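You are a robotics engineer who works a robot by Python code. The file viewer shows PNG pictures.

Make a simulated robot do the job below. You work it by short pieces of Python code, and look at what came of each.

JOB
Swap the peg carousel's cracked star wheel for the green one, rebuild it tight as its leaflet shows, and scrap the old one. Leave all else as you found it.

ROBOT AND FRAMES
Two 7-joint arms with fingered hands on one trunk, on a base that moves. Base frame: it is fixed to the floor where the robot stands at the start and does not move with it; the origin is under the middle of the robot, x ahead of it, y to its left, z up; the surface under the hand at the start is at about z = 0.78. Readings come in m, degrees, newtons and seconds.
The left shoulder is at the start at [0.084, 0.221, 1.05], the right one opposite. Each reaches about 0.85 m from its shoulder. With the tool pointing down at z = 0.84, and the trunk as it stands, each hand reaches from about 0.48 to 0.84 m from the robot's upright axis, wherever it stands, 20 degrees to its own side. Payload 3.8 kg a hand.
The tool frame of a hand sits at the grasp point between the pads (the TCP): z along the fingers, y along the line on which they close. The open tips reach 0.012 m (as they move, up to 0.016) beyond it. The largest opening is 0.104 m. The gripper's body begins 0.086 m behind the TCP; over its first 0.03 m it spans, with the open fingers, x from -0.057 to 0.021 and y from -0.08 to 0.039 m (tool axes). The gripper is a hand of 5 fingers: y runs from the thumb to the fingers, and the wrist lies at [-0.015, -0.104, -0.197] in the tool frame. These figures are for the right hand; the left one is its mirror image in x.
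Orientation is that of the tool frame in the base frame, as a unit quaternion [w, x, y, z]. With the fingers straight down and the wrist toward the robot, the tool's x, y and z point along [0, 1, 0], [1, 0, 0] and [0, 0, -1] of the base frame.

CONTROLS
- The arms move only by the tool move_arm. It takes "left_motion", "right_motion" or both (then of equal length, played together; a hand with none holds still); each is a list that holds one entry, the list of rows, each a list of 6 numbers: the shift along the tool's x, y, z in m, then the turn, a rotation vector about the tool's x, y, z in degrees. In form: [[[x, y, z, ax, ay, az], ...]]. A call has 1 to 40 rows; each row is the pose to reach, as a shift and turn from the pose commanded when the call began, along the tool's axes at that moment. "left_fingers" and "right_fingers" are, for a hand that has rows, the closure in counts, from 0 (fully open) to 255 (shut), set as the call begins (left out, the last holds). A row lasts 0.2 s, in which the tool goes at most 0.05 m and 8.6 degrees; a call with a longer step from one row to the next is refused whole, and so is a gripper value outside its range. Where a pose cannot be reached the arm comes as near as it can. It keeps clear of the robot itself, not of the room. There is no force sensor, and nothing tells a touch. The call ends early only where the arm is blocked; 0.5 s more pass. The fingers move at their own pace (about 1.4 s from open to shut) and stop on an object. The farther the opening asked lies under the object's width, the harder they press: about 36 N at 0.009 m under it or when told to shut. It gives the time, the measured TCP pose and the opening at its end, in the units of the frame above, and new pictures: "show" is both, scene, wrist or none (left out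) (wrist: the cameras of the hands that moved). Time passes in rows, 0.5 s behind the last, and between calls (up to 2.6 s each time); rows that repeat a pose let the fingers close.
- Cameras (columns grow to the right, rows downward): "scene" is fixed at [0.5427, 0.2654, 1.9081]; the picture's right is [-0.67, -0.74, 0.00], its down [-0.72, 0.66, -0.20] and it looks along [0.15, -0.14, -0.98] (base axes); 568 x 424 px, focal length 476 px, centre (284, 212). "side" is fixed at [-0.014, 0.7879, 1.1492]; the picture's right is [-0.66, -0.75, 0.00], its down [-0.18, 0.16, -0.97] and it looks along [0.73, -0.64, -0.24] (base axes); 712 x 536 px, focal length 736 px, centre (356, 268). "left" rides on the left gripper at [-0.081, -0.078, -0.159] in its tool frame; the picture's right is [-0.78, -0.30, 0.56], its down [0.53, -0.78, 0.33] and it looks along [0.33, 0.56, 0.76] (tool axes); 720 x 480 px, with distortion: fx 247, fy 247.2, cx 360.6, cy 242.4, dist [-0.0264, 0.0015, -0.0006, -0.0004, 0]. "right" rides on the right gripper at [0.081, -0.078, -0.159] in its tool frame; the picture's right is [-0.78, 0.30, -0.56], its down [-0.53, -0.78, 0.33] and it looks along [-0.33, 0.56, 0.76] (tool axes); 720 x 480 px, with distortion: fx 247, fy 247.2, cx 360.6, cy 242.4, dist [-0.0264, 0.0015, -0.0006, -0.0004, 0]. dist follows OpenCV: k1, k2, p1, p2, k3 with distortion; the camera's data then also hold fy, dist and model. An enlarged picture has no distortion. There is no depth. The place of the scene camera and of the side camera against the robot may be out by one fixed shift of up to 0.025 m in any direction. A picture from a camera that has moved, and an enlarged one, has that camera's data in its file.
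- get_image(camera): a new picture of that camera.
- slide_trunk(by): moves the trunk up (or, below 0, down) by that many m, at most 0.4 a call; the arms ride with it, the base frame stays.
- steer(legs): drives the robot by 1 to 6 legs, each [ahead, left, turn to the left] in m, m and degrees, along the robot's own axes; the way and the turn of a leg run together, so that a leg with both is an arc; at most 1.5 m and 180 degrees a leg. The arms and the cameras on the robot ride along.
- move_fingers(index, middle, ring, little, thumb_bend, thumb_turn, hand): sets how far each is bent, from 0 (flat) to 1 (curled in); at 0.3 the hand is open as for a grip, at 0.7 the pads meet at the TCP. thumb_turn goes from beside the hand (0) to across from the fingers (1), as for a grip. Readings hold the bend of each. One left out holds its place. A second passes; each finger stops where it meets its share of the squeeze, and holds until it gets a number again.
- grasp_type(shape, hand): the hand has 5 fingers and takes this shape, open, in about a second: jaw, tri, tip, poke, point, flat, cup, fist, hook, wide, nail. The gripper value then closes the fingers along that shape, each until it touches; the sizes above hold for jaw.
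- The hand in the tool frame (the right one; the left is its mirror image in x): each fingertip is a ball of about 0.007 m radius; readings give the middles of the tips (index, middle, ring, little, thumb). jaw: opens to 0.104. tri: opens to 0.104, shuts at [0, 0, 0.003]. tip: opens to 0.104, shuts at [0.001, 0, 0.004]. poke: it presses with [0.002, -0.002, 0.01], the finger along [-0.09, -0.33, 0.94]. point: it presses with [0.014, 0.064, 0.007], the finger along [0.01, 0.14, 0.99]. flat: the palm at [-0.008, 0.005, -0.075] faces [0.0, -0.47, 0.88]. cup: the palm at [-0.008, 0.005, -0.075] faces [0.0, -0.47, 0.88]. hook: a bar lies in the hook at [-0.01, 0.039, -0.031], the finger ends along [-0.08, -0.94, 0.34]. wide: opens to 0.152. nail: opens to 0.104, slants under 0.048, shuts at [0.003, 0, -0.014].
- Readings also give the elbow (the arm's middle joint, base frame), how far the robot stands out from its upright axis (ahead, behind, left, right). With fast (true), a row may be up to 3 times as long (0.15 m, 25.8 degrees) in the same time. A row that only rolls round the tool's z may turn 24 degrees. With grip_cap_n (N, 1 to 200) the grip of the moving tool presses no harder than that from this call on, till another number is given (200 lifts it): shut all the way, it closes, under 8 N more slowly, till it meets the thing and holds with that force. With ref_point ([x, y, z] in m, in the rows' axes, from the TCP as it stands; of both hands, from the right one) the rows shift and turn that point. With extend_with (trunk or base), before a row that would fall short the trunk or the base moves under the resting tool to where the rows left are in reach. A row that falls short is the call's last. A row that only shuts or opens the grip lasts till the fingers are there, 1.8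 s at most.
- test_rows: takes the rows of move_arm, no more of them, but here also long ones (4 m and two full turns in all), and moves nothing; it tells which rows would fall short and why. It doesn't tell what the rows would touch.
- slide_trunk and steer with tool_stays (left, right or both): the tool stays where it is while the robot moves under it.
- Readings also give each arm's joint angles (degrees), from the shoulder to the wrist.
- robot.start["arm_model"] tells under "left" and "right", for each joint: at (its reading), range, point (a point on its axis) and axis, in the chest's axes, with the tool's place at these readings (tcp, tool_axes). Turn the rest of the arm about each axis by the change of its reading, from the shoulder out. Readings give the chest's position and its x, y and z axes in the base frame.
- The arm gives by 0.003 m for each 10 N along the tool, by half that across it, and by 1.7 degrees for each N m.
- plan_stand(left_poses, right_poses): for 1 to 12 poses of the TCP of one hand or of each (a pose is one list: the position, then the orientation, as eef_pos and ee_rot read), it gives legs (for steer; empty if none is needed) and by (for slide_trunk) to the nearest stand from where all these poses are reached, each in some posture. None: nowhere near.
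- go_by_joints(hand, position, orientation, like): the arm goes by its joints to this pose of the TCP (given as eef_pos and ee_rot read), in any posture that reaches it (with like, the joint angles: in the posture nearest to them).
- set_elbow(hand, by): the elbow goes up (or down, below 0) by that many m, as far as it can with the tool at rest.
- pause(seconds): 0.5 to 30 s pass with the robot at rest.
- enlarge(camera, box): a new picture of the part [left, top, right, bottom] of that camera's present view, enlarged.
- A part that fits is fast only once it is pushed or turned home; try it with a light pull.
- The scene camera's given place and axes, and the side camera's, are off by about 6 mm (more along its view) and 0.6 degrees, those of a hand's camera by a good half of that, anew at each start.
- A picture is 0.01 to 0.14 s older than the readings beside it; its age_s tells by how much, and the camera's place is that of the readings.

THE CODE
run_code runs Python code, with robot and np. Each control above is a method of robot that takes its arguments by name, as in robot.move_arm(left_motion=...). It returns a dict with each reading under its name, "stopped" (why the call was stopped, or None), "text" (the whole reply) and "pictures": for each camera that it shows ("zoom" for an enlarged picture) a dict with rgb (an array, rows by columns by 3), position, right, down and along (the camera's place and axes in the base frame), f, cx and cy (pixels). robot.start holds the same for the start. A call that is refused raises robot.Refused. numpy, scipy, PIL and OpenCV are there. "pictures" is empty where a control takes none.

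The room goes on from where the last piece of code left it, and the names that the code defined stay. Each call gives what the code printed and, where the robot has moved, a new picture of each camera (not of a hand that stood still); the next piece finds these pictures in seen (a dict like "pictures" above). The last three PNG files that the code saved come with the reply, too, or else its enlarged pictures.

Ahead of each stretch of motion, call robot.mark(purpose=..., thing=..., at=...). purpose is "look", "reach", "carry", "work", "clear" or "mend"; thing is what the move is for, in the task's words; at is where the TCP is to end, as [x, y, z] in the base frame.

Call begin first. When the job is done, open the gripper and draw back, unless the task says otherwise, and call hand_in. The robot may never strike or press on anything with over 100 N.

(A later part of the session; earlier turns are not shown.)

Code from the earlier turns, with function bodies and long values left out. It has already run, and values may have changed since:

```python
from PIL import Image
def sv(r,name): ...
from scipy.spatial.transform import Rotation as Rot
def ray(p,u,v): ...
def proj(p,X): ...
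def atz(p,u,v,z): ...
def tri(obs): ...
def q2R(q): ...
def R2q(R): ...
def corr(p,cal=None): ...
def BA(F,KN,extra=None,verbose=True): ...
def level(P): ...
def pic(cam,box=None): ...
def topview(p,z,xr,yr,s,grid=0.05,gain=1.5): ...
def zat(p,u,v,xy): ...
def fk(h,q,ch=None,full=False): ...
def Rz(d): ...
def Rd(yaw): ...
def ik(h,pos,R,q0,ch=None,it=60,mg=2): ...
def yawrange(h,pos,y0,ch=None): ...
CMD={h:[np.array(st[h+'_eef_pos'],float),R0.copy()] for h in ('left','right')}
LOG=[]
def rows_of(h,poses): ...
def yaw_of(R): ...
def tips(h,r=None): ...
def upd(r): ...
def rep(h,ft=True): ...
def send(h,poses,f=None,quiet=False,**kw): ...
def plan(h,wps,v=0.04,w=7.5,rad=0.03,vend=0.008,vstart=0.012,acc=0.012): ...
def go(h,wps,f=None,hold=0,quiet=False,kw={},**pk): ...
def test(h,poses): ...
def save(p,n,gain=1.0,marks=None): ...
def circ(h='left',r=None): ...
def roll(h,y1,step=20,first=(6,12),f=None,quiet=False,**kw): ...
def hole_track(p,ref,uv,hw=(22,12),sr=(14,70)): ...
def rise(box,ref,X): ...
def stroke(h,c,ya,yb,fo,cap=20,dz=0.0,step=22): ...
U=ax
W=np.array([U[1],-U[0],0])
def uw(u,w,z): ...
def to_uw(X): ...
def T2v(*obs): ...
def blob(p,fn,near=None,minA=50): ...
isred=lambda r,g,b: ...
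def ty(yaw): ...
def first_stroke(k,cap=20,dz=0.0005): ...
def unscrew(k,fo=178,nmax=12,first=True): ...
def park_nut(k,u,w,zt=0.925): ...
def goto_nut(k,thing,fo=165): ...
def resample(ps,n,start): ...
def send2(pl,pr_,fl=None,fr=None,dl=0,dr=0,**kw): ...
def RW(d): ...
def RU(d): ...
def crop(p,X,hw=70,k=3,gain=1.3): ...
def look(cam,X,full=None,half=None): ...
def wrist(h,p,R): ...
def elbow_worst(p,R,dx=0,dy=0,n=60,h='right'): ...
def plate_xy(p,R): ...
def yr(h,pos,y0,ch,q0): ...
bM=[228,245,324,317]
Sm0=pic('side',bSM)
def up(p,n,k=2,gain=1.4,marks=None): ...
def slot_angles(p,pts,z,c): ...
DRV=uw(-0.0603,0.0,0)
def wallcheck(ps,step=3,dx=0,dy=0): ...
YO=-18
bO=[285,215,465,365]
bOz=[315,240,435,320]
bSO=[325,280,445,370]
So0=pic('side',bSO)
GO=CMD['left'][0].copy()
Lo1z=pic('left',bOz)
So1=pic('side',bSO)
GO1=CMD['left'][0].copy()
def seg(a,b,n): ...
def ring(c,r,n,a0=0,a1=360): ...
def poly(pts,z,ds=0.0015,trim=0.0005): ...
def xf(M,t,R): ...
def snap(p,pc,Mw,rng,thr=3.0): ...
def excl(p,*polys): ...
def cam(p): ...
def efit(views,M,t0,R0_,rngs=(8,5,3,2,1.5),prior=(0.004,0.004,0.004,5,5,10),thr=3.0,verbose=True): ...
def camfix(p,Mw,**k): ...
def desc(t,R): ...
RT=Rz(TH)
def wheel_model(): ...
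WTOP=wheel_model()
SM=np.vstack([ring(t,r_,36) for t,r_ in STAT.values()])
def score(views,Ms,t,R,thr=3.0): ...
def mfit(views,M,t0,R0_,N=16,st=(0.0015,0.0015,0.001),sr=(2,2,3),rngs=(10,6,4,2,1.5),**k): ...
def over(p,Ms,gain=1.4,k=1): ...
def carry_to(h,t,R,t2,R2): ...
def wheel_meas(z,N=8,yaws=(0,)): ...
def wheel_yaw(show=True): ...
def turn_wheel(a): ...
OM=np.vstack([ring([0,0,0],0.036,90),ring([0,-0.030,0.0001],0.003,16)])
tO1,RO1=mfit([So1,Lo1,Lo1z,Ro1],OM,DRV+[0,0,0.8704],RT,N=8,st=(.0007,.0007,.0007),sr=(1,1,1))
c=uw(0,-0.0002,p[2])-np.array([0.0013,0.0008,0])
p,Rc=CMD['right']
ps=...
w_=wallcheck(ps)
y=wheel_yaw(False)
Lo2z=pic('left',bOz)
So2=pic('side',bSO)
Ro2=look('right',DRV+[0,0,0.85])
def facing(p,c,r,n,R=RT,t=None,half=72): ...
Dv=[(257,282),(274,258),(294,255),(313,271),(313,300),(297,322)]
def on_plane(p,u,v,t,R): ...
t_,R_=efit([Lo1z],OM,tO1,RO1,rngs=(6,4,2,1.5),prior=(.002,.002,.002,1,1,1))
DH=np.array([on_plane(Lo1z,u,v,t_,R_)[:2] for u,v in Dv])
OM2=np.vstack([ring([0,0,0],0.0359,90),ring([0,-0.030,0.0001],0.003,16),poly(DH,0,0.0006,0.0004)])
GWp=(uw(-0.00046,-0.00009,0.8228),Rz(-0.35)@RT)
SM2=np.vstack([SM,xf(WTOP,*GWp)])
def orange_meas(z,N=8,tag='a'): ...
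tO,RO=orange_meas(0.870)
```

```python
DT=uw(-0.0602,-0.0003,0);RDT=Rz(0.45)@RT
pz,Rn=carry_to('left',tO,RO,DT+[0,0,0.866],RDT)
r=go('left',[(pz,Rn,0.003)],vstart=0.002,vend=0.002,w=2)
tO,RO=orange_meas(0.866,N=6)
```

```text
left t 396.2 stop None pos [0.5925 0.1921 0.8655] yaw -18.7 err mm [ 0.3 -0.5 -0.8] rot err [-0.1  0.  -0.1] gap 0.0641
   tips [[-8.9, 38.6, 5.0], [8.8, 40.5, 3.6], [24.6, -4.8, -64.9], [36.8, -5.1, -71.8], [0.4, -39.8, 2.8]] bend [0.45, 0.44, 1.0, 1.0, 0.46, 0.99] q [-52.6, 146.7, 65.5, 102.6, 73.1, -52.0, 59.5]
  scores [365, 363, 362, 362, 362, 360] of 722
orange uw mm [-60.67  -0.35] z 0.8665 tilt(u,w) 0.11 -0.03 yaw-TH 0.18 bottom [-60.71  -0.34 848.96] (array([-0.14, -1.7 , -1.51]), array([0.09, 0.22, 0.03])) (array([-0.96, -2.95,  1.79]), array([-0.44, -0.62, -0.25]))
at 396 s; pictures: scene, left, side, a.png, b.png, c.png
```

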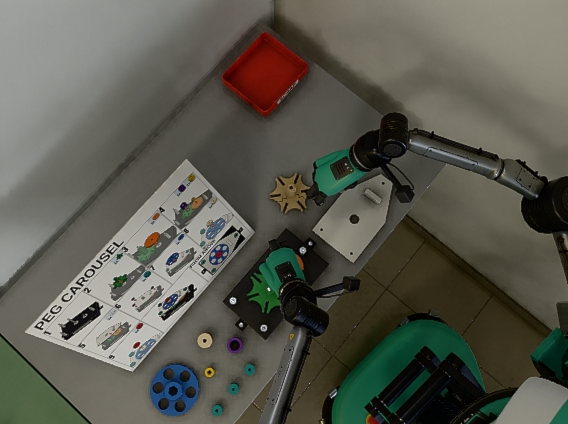

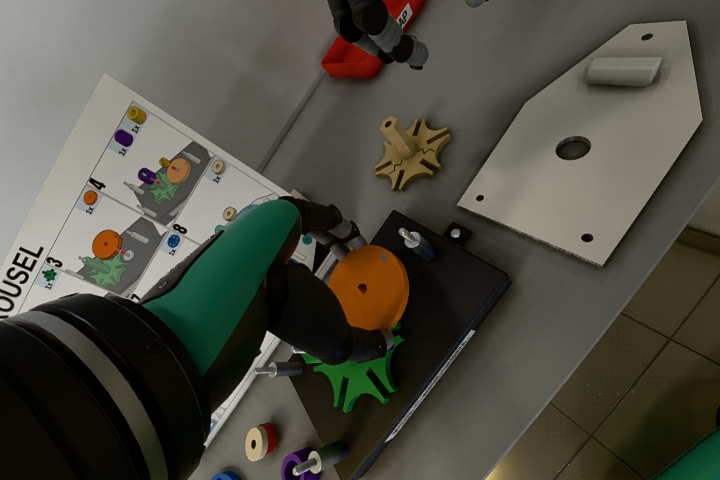

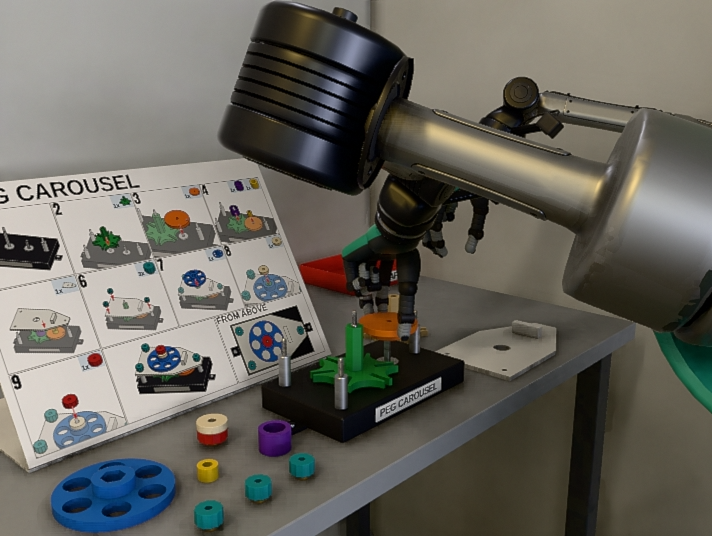

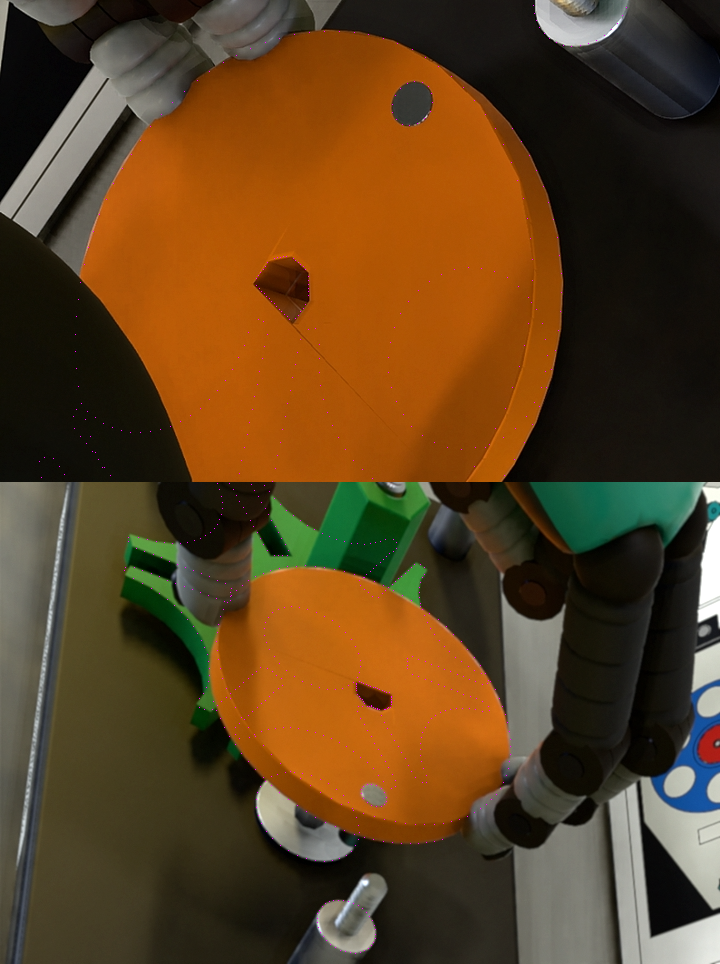

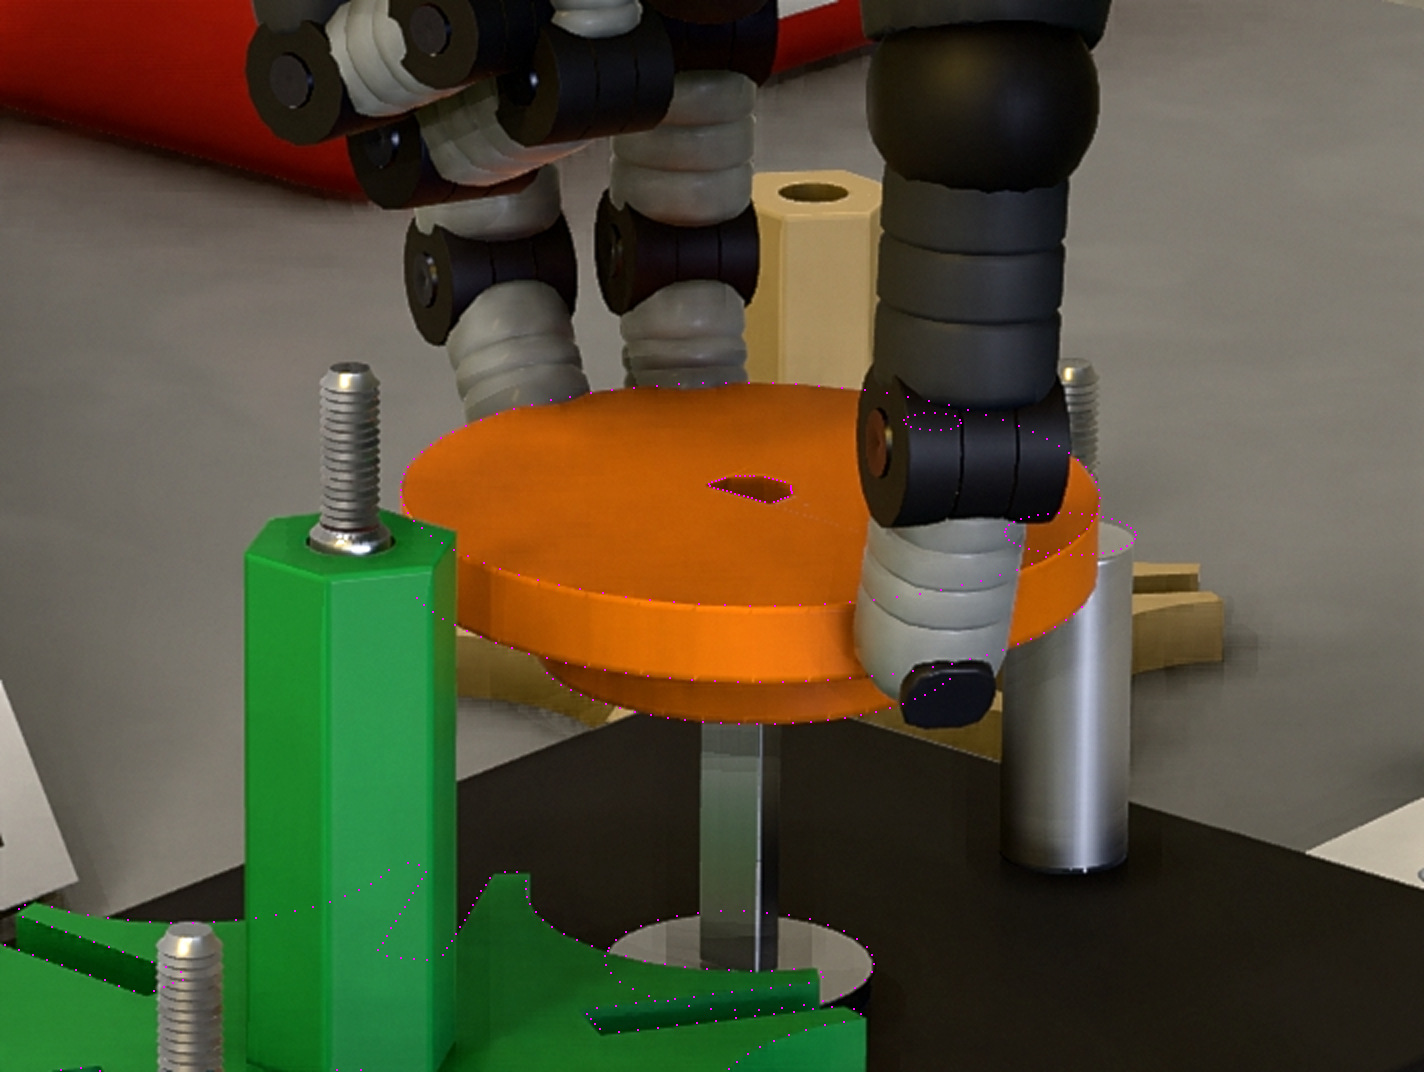

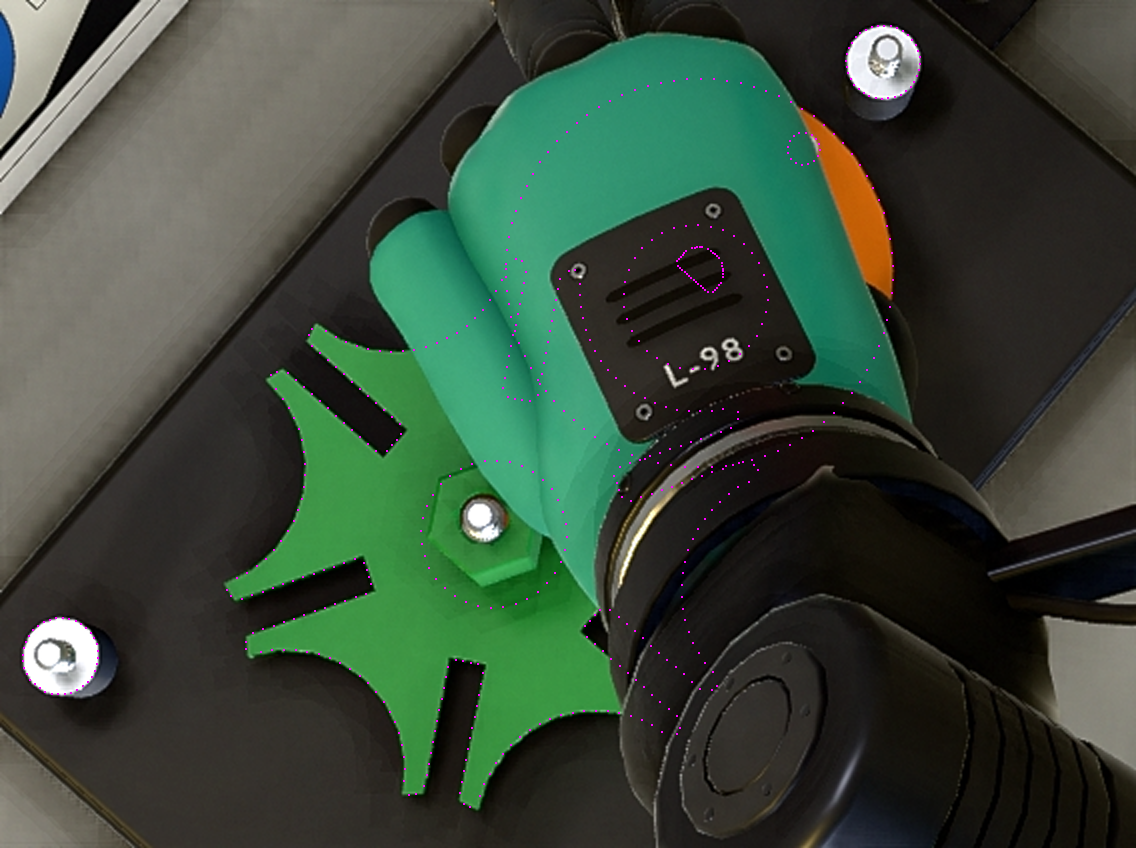

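```python
robot.mark(purpose='work',thing='slide the orange disc onto its D-shaft',at=GO.tolist())
p,Rc=CMD['left'];p1=p+0.0005*U;Rc=Rz(0.2)@Rc
r=send('left',[(p1+[0,0,-0.0005],Rc)]+[(p1+[0,0,-z],Rc) for z in (0.002,0.0035,0.005,0.0062)])
tO,RO=orange_meas(0.8605,N=8)
```

```text
left t 397.5 stop None pos [0.5927 0.1929 0.8601] yaw -18.8 err mm [ 0.6 -0.2  0. ] rot err [ 0.1 -0.2 -0.4] gap 0.0641
   tips [[-8.9, 38.6, 5.0], [8.8, 40.5, 3.6], [24.6, -4.8, -64.9], [36.8, -5.1, -71.8], [0.4, -39.8, 2.8]] bend [0.45, 0.44, 1.0, 1.0, 0.46, 0.99] q [-53.0, 146.7, 65.0, 102.8, 72.2, -51.6, 60.1]
  scores [364, 364, 363, 360, 360, 352] of 722
orange uw mm [-60.4   -0.67] z 0.8610 tilt(u,w) -0.30 -0.59 yaw-TH 0.27 bottom [-60.31  -0.49 843.52] (array([-1.02, -0.6 , -0.45]), array([ 0.12,  0.08, -0.11])) (array([-1.01, -3.24,  1.92]), array([-0.5 , -0.59, -0.24]))
at 398 s; pictures: scene, left, side, a.png, b.png, c.png
```

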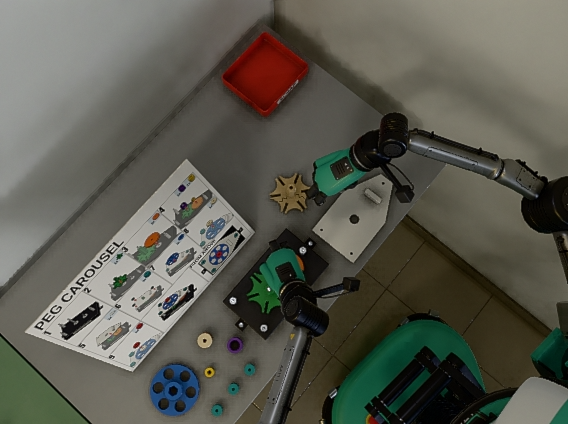

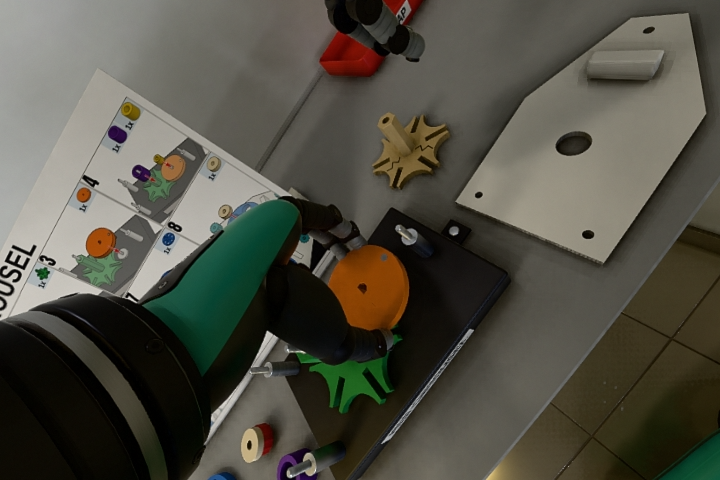

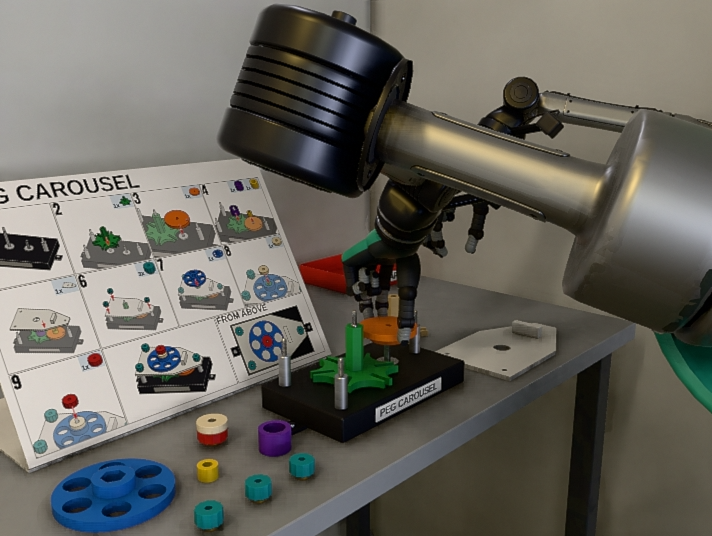

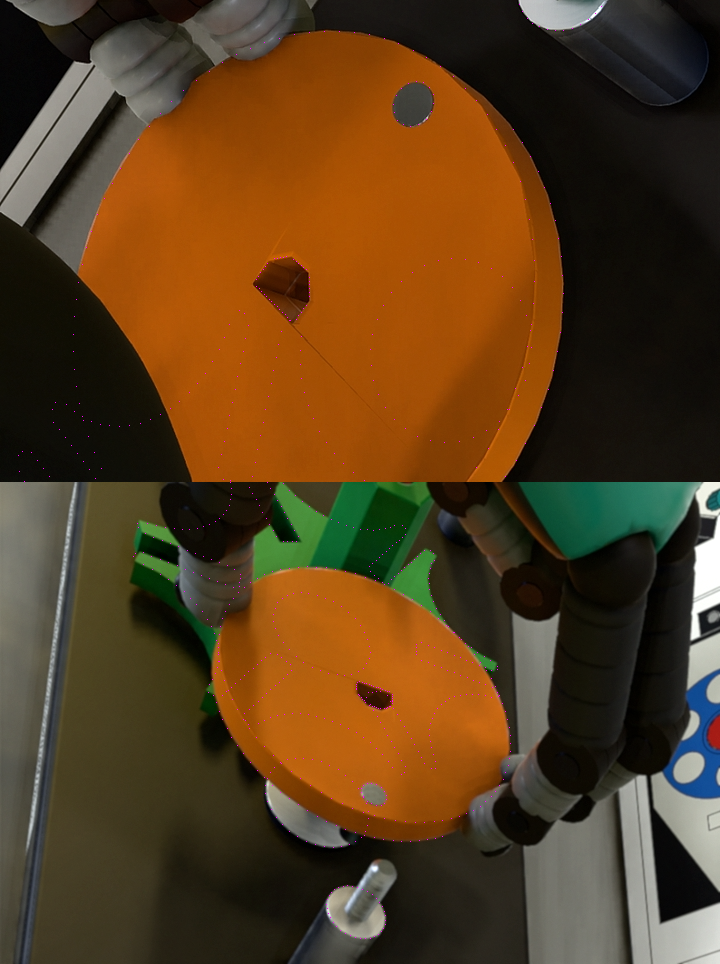

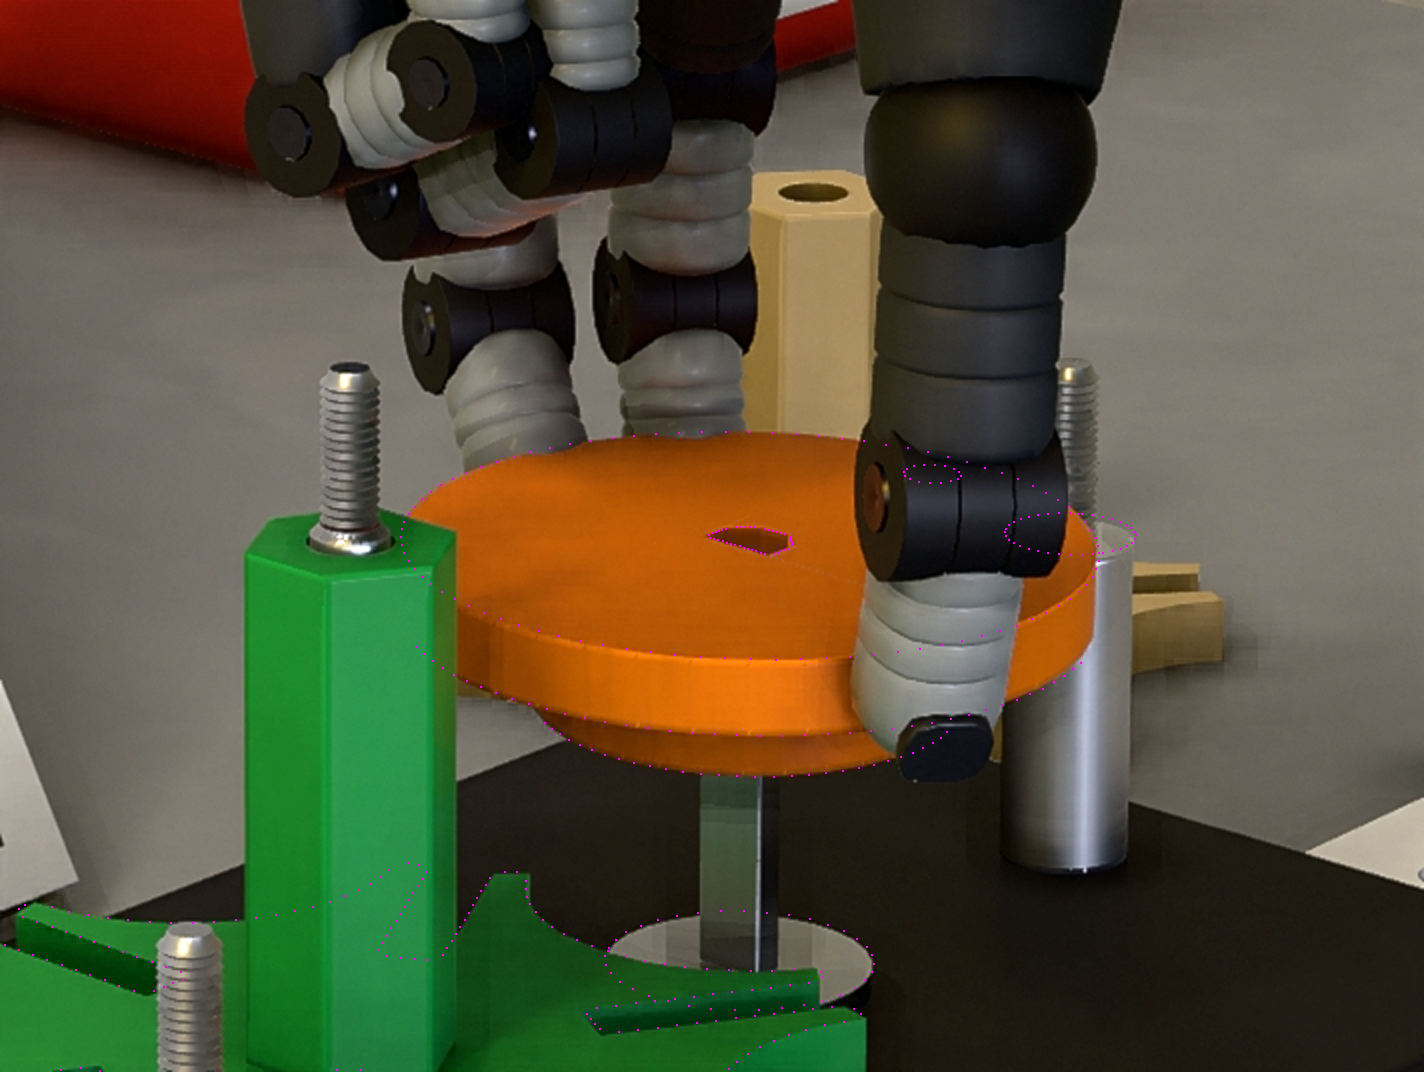

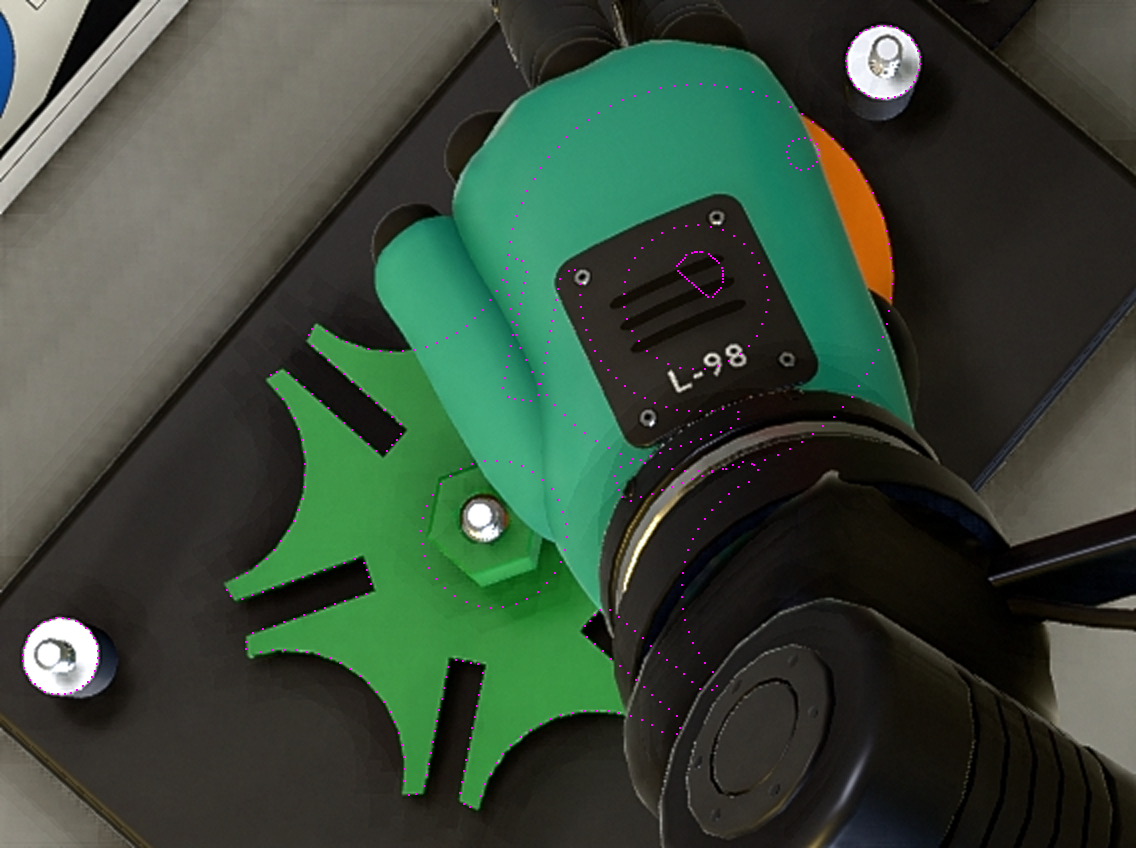

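```python
p,Rc=CMD['left'];p1=p+0.0002*W
r=send('left',[(p1+[0,0,-z],Rc) for z in (0.0015,0.003,0.0045,0.006)])
tO,RO=orange_meas(0.855,N=6)
if tO[2]<0.8562:
    p,Rc=CMD['left'];dz=tO[2]-0.8380
    r=go('left',[(p+[0,0,-dz],Rc,0.004)],vstart=0.003,vend=0.0015,acc=0.002)
    tO,RO=orange_meas(0.839,N=8)
```

```text
left t 398.9 stop None pos [0.5932 0.1918 0.8541] yaw -18.8 err mm [ 0.9 -1.4  0. ] rot err [ 0.2 -0.  -0.4] gap 0.0642
   tips [[-8.9, 38.6, 5.0], [8.8, 40.5, 3.6], [24.6, -4.8, -64.9], [36.8, -5.1, -71.8], [0.4, -39.8, 2.8]] bend [0.45, 0.44, 1.0, 1.0, 0.46, 0.99] q [-53.5, 146.6, 65.3, 102.8, 71.5, -51.6, 60.3]
  scores [312, 293, 293, 291, 289, 281] of 722
orange uw mm [-60.08   0.12] z 0.8545 tilt(u,w) -0.21 -0.31 yaw-TH 0.25 bottom [-60.01   0.21 837.01] (array([-0.56, -1.64,  1.86]), array([-0.22,  3.23, -0.12])) (array([-0.81, -2.23,  1.12]), array([-0.32, -0.64, -0.18]))
left t 400.0 stop None pos [0.5923 0.1917 0.8389] yaw -18.8 err mm [-0.  -1.5  1.3] rot err [ 0.1 -0.2 -0.4] gap 0.0642
   tips [[-8.9, 38.6, 5.0], [8.8, 40.5, 3.6], [24.6, -4.8, -64.9], [36.8, -5.1, -71.8], [0.4, -39.8, 2.8]] bend [0.45, 0.45, 1.0, 1.0, 0.46, 0.99] q [-56.3, 146.5, 65.5, 102.7, 68.5, -51.2, 61.5]
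  scores [295, 289, 289, 288, 288, 287] of 722
orange uw mm [-60.02  -0.07] z 0.8394 tilt(u,w) -1.22 -0.72 yaw-TH 0.29 bottom [-59.65   0.15 821.94] (array([-0.23, -1.21, -0.36]), array([0.55, 0.55, 0.01])) (array([-0.11,  0.05,  0.16]), array([ 0.42,  0.65, -0.33]))
at 400 s; pictures: scene, left, side, a.png, b.png, c.png
```

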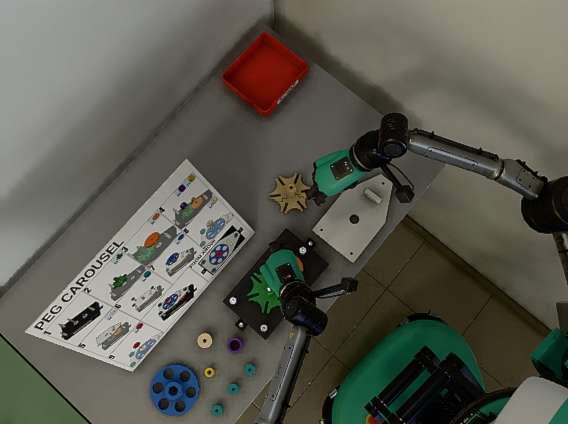

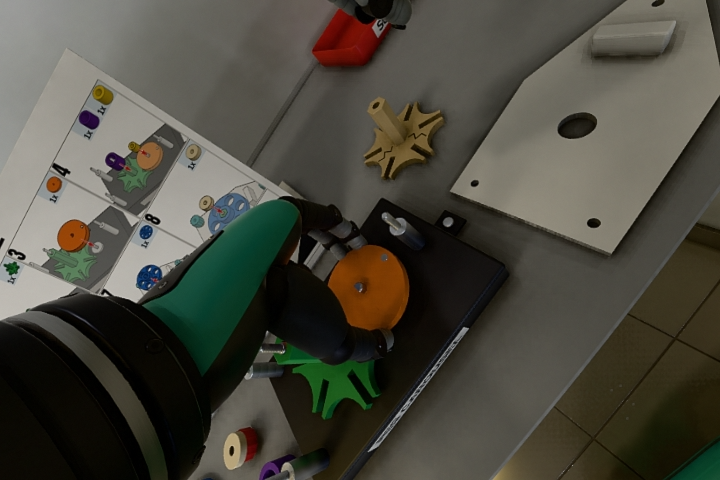

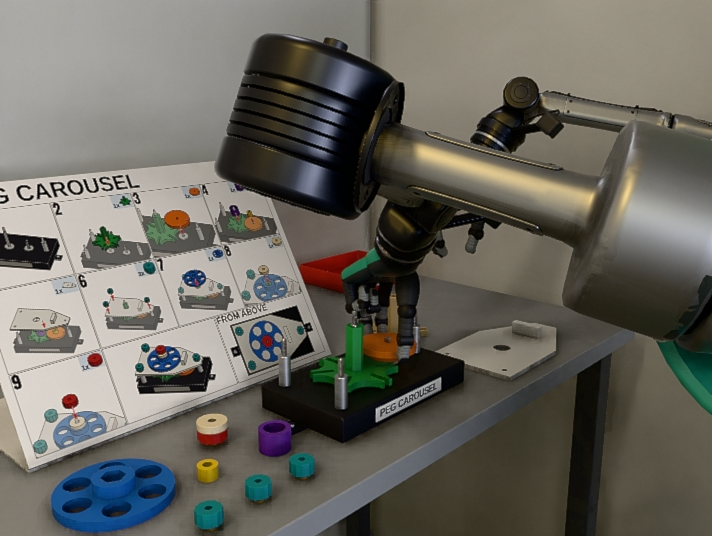

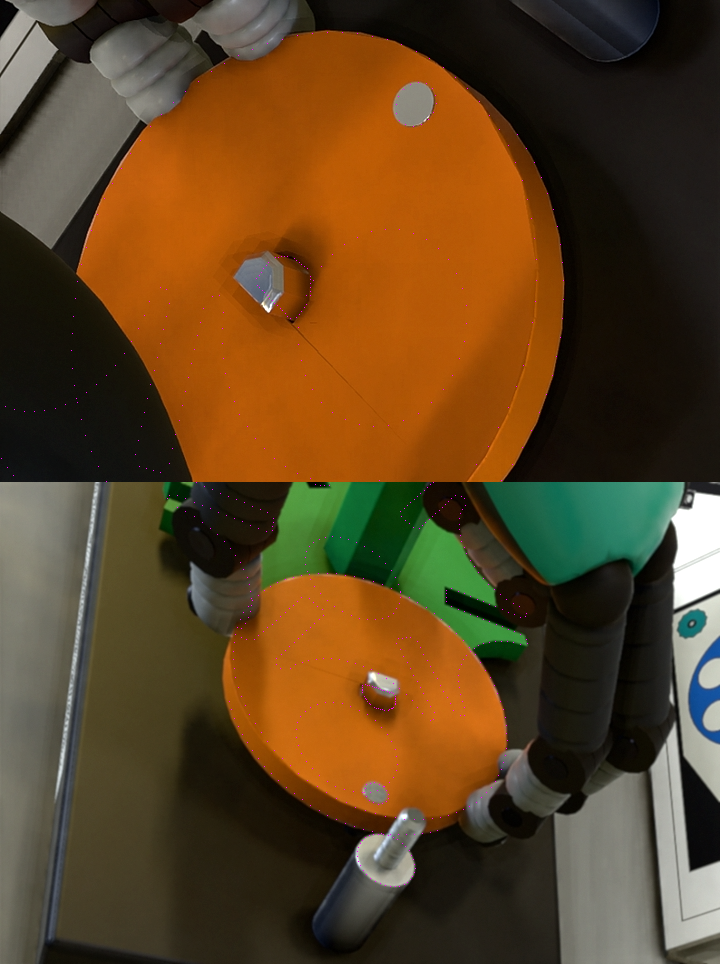

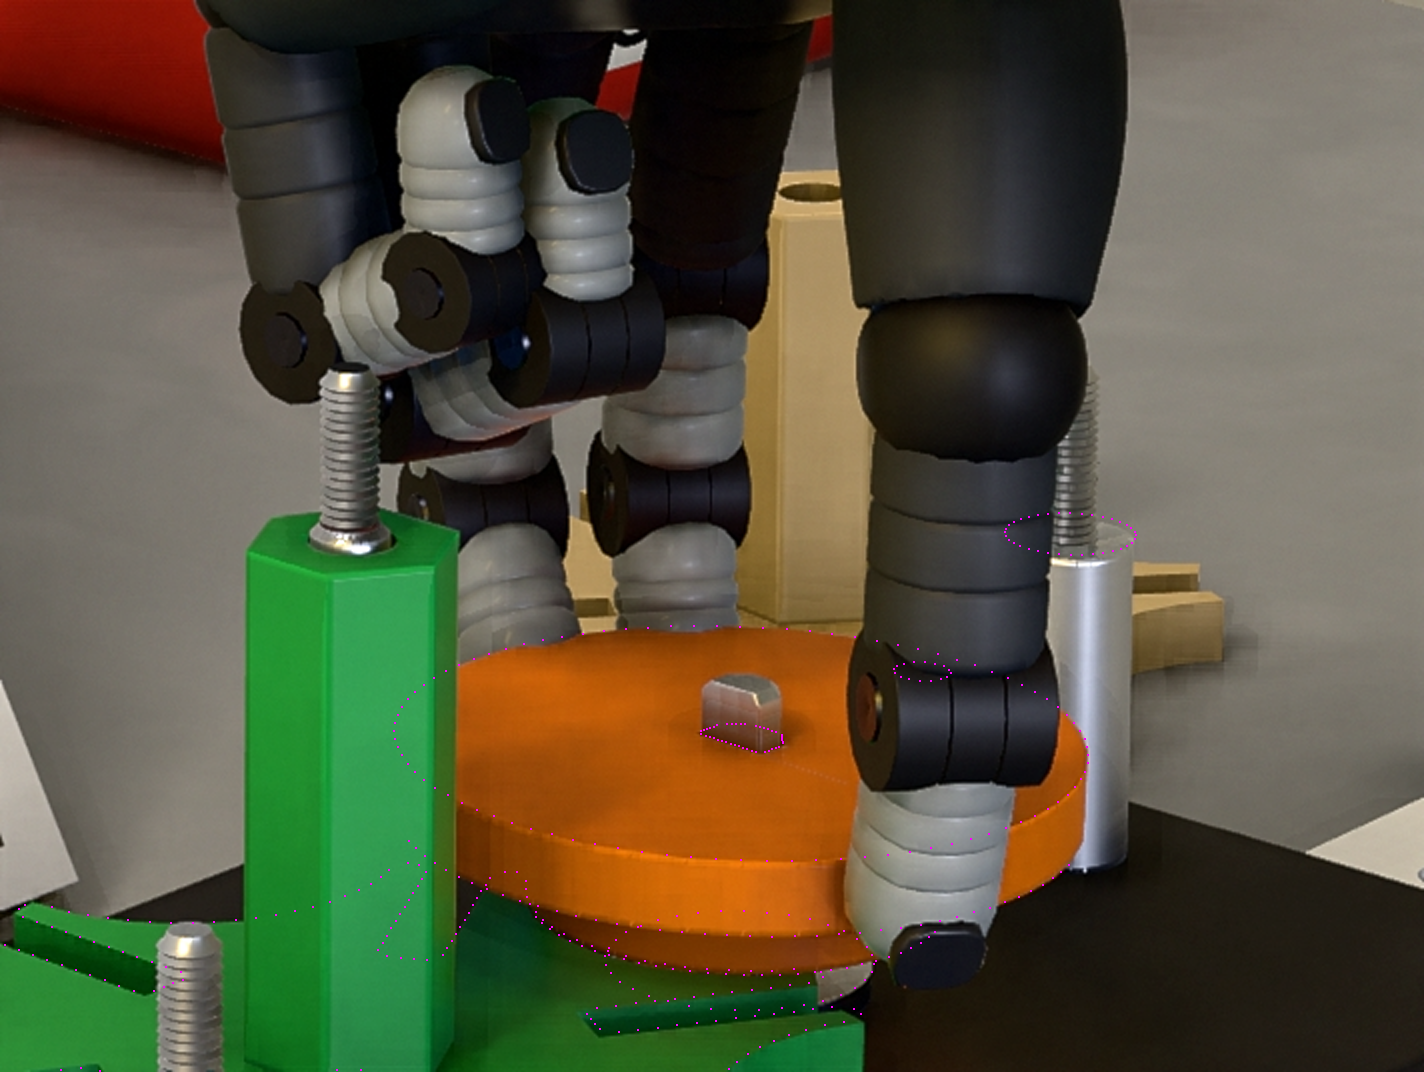

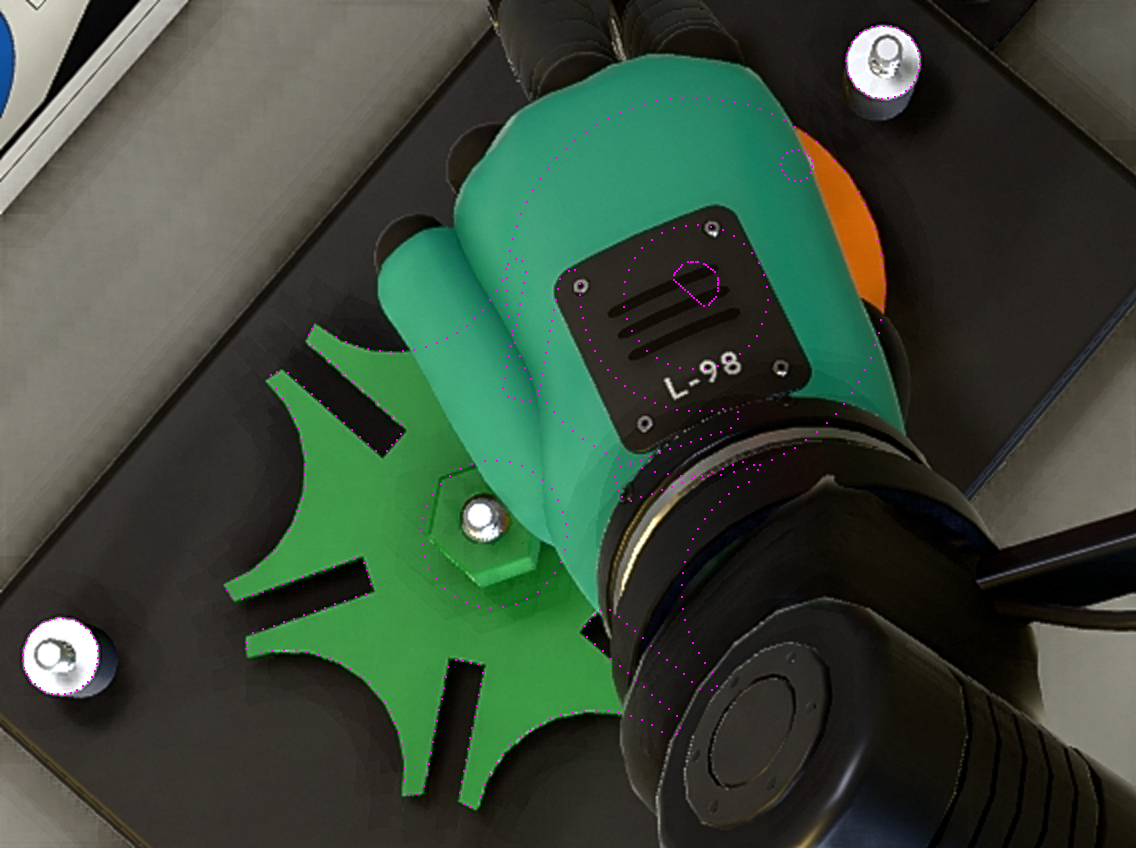

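```python
import inspect
t,R=orange_meas(0.8394)
```

```text
scores [304, 303, 303, 303, 301, 300] of 722
orange uw mm [-59.82  -0.34] z 0.8395 tilt(u,w) -1.44 -0.81 yaw-TH 1.71 bottom [-59.38  -0.09 821.99] (array([-0.18, -1.23, -0.48]), array([0.56, 0.76, 0.03])) (array([-0.38, -0.59,  0.  ]), array([ 0.11, -0.27, -0.14]))
at 400 s; pictures: a.png, b.png, c.png
```

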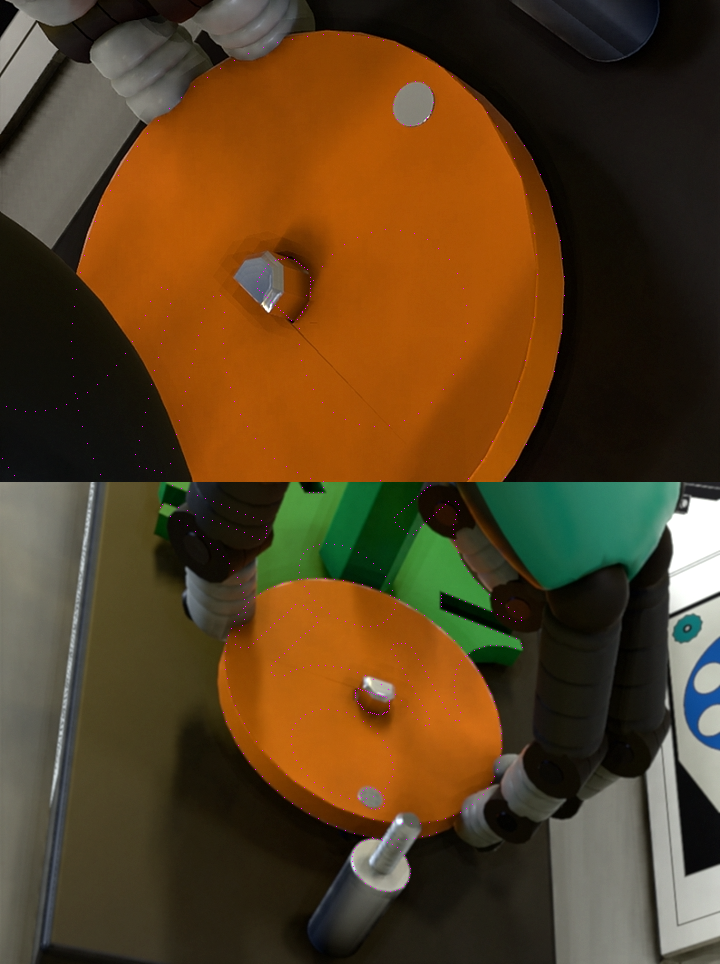

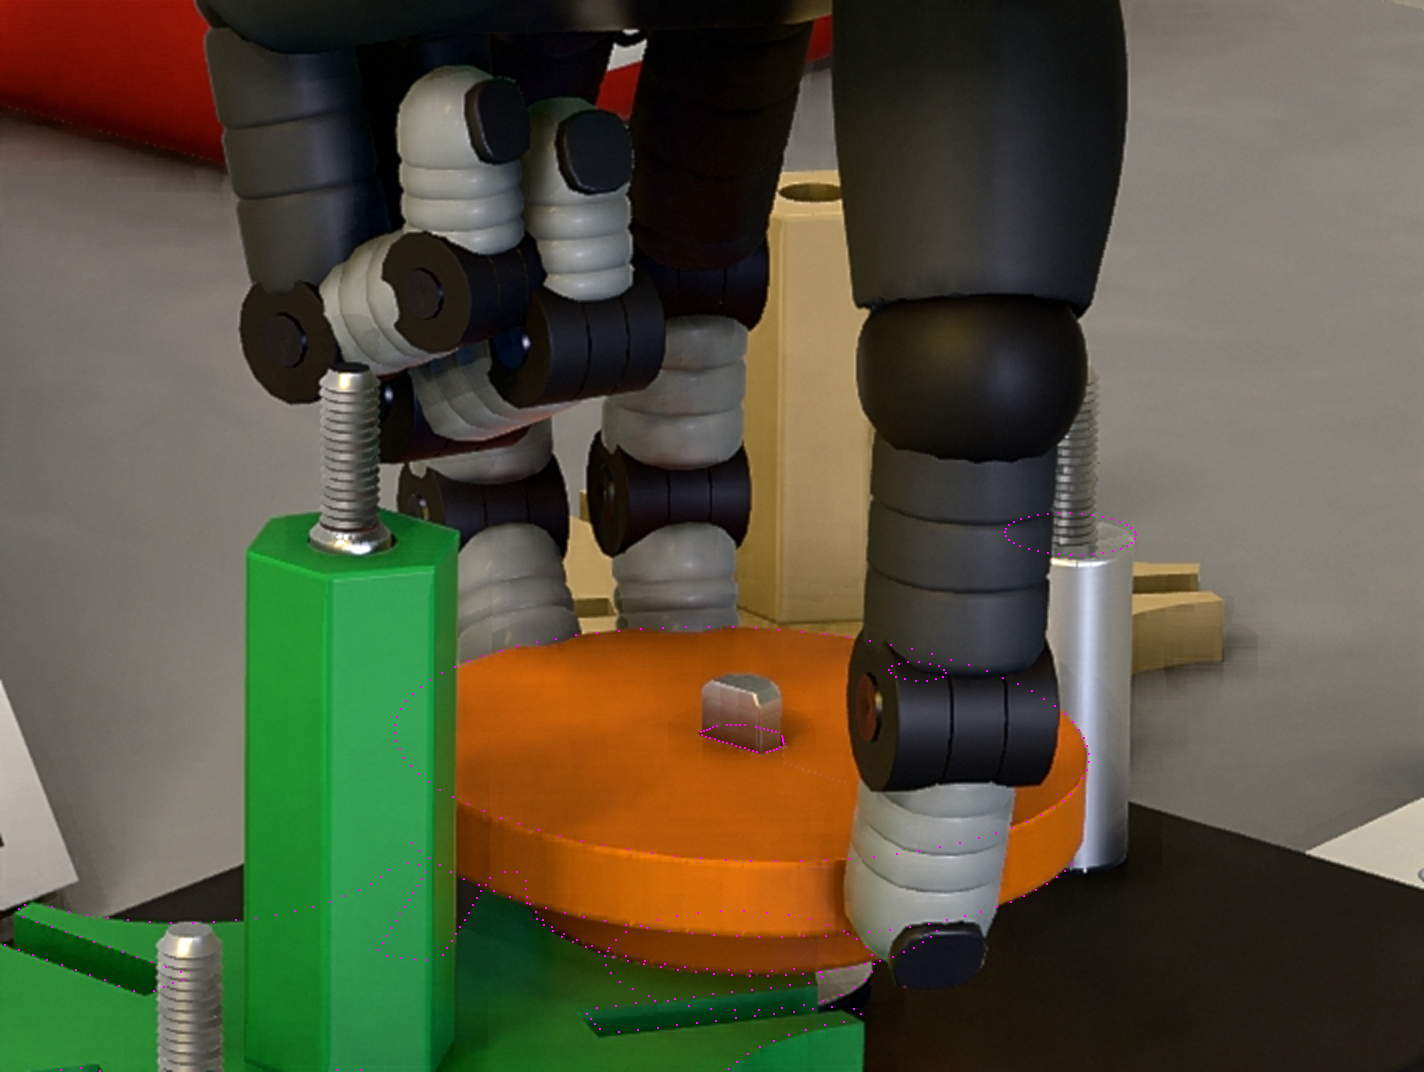

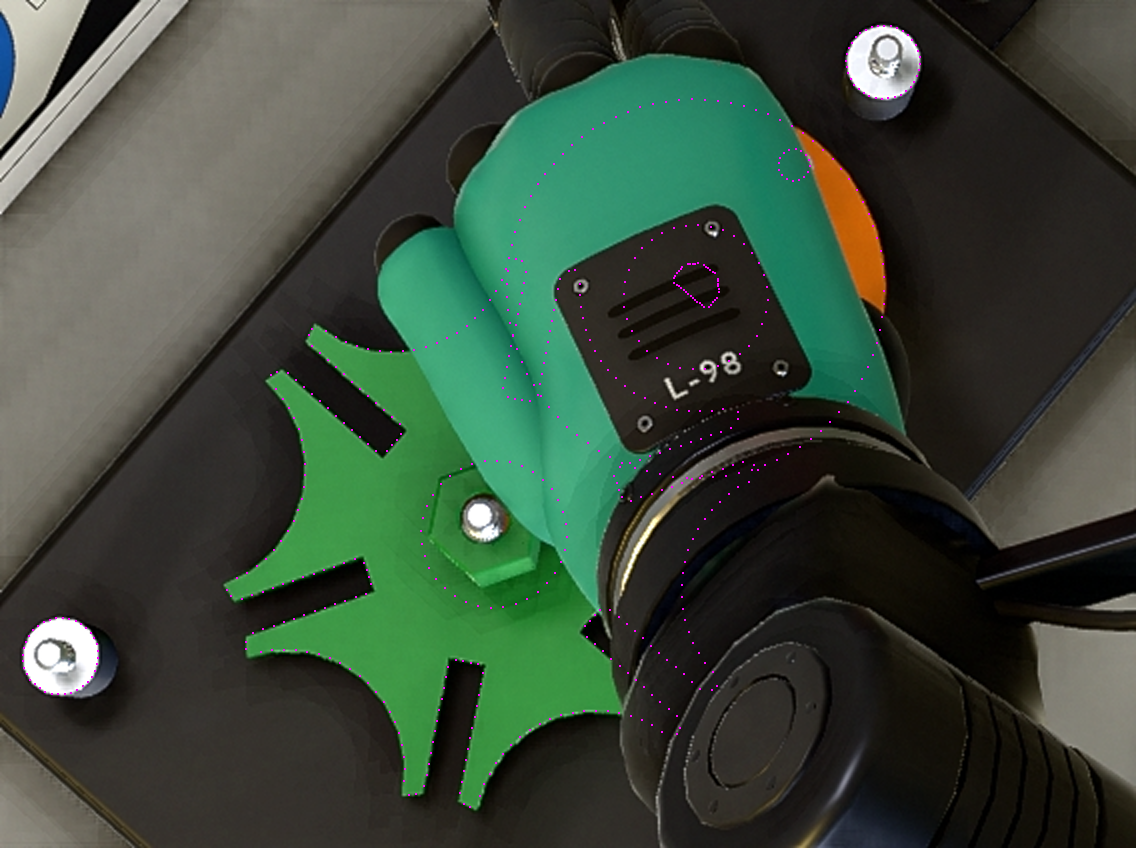

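```python
for l in LOG[-10:]:
    print(l['time_s'],np.round(to_uw(l['left_eef_pos'])*1000,1),np.round(Rot.from_matrix(q2R(l['left_ee_rot'])@Rd(-18.6).T).as_rotvec(degrees=True),2),l['left_finger_gap'],l['left_joint angles'],'R',np.round(to_uw(l['right_eef_pos'])*1000,1))
print(np.round(to_uw(CMD['left'][0])*1000,1),np.round(Rot.from_matrix(CMD['left'][1]@Rd(-18.6).T).as_rotvec(degrees=True),2))
print(DT,RDT)
```

```text
384.4 [189.2  -0.5 989.3] [-0.04  0.25  0.46] 0.0648 [-40.5, 108.5, 72.2, 104.7, 94.7, -66.3, 15.8] R [  3.3  -2.2 868.9]
385.9 [189.2  -0.5 989.3] [-0.04  0.25  0.46] 0.0648 [-40.5, 108.5, 72.2, 104.7, 94.7, -66.3, 15.8] R [  3.4  -2.2 868.9]
386.4 [189.2  -0.6 989.4] [-0.04  0.25  0.46] 0.0648 [-40.5, 108.5, 72.2, 104.7, 94.7, -66.3, 15.8] R [  3.4  -2.  868.8]
387.9 [189.2  -0.5 989.3] [-0.04  0.25  0.46] 0.0647 [-40.5, 108.5, 72.2, 104.7, 94.7, -66.3, 15.8] R [  3.4  -1.9 868.5]
391.4 [189.1  -0.5 989.3] [-0.04  0.25  0.46] 0.0648 [-40.4, 108.5, 72.2, 104.8, 94.7, -66.3, 15.8] R [-241.2   28.7  924.6]
395.5 [-60.9   0.6 869.1] [0.03 0.16 0.21] 0.0641 [-52.6, 146.1, 65.9, 102.2, 74.5, -52.1, 58.6] R [-241.    28.6  924.6]
396.2 [-62.7  -0.8 865.5] [ 0.59 -0.42 -0.11] 0.0641 [-52.6, 146.7, 65.5, 102.6, 73.1, -52.0, 59.5] R [-241.    28.6  924.5]
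397.5 [-61.9  -0.5 860.1] [ 0.88 -0.64 -0.2 ] 0.0641 [-53.0, 146.7, 65.0, 102.8, 72.2, -51.6, 60.1] R [-241.    28.6  924.5]
398.9 [-63.1  -0.1 854.1] [ 0.91 -0.48 -0.2 ] 0.0642 [-53.5, 146.6, 65.3, 102.8, 71.5, -51.6, 60.3] R [-240.9   28.5  924.9]
400.0 [-63.1  -1.  838.9] [ 0.88 -0.64 -0.2 ] 0.0642 [-56.3, 146.5, 65.5, 102.7, 68.5, -51.2, 61.5] R [-241.    28.4  924.6]
[-61.6  -0.8 837.6] [ 0.74 -0.46  0.17]
[0.5927 0.1946 0.    ] [[ 0.9922 -0.1248  0.    ]
 [ 0.1248  0.9922  0.    ]
 [ 0.      0.      1.    ]]
at 400 s; pictures: none, as the robot has not moved
```

```python
p0,R0c=CMD['left']
Rl=Rot.from_rotvec(np.cross(R[:,2],[0,0,1])*0.9).as_matrix()
pn,Rn=carry_to('left',t+[0,0,-0.0013],R,uw(-0.0606,-0.0004,0.8402),Rl@R)
print(np.round(to_uw(pn)*1000,1),np.round(Rot.from_matrix(Rn@R0c.T).as_rotvec(degrees=True),2))
robot.mark(purpose='work',thing='orange drive disc',at=[float(pn[0]),float(pn[1]),0.8312])
r=send('left',[(pn,Rn)])
t,R=orange_meas(0.8402)
```

```text
[-62.4  -0.9 839.6] [-1.38  0.57 -0.  ]
left t 400.7 stop None pos [0.5942 0.1924 0.8404] yaw -18.6 err mm [1.8 0.  0.8] rot err [ 0.2 -0.1 -0.1] gap 0.0642
   tips [[-8.9, 38.6, 5.0], [8.8, 40.5, 3.6], [24.6, -4.8, -64.9], [36.8, -5.1, -71.8], [0.4, -39.8, 2.8]] bend [0.45, 0.45, 1.0, 1.0, 0.46, 0.99] q [-56.4, 146.0, 65.8, 102.6, 69.4, -50.5, 61.2]
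  scores [307, 307, 306, 305, 304, 303] of 722
orange uw mm [-59.98  -0.08] z 0.8401 tilt(u,w) 0.85 0.00 yaw-TH 0.90 bottom [-60.24  -0.08 822.58] (array([ 0.55, -1.24, -0.31]), array([ 0.19,  0.  , -0.11])) (array([-0.44, -0.72, -0.03]), array([ 0.01, -0.29, -0.1 ]))
at 401 s; pictures: scene, side, a.png, b.png, c.png
```

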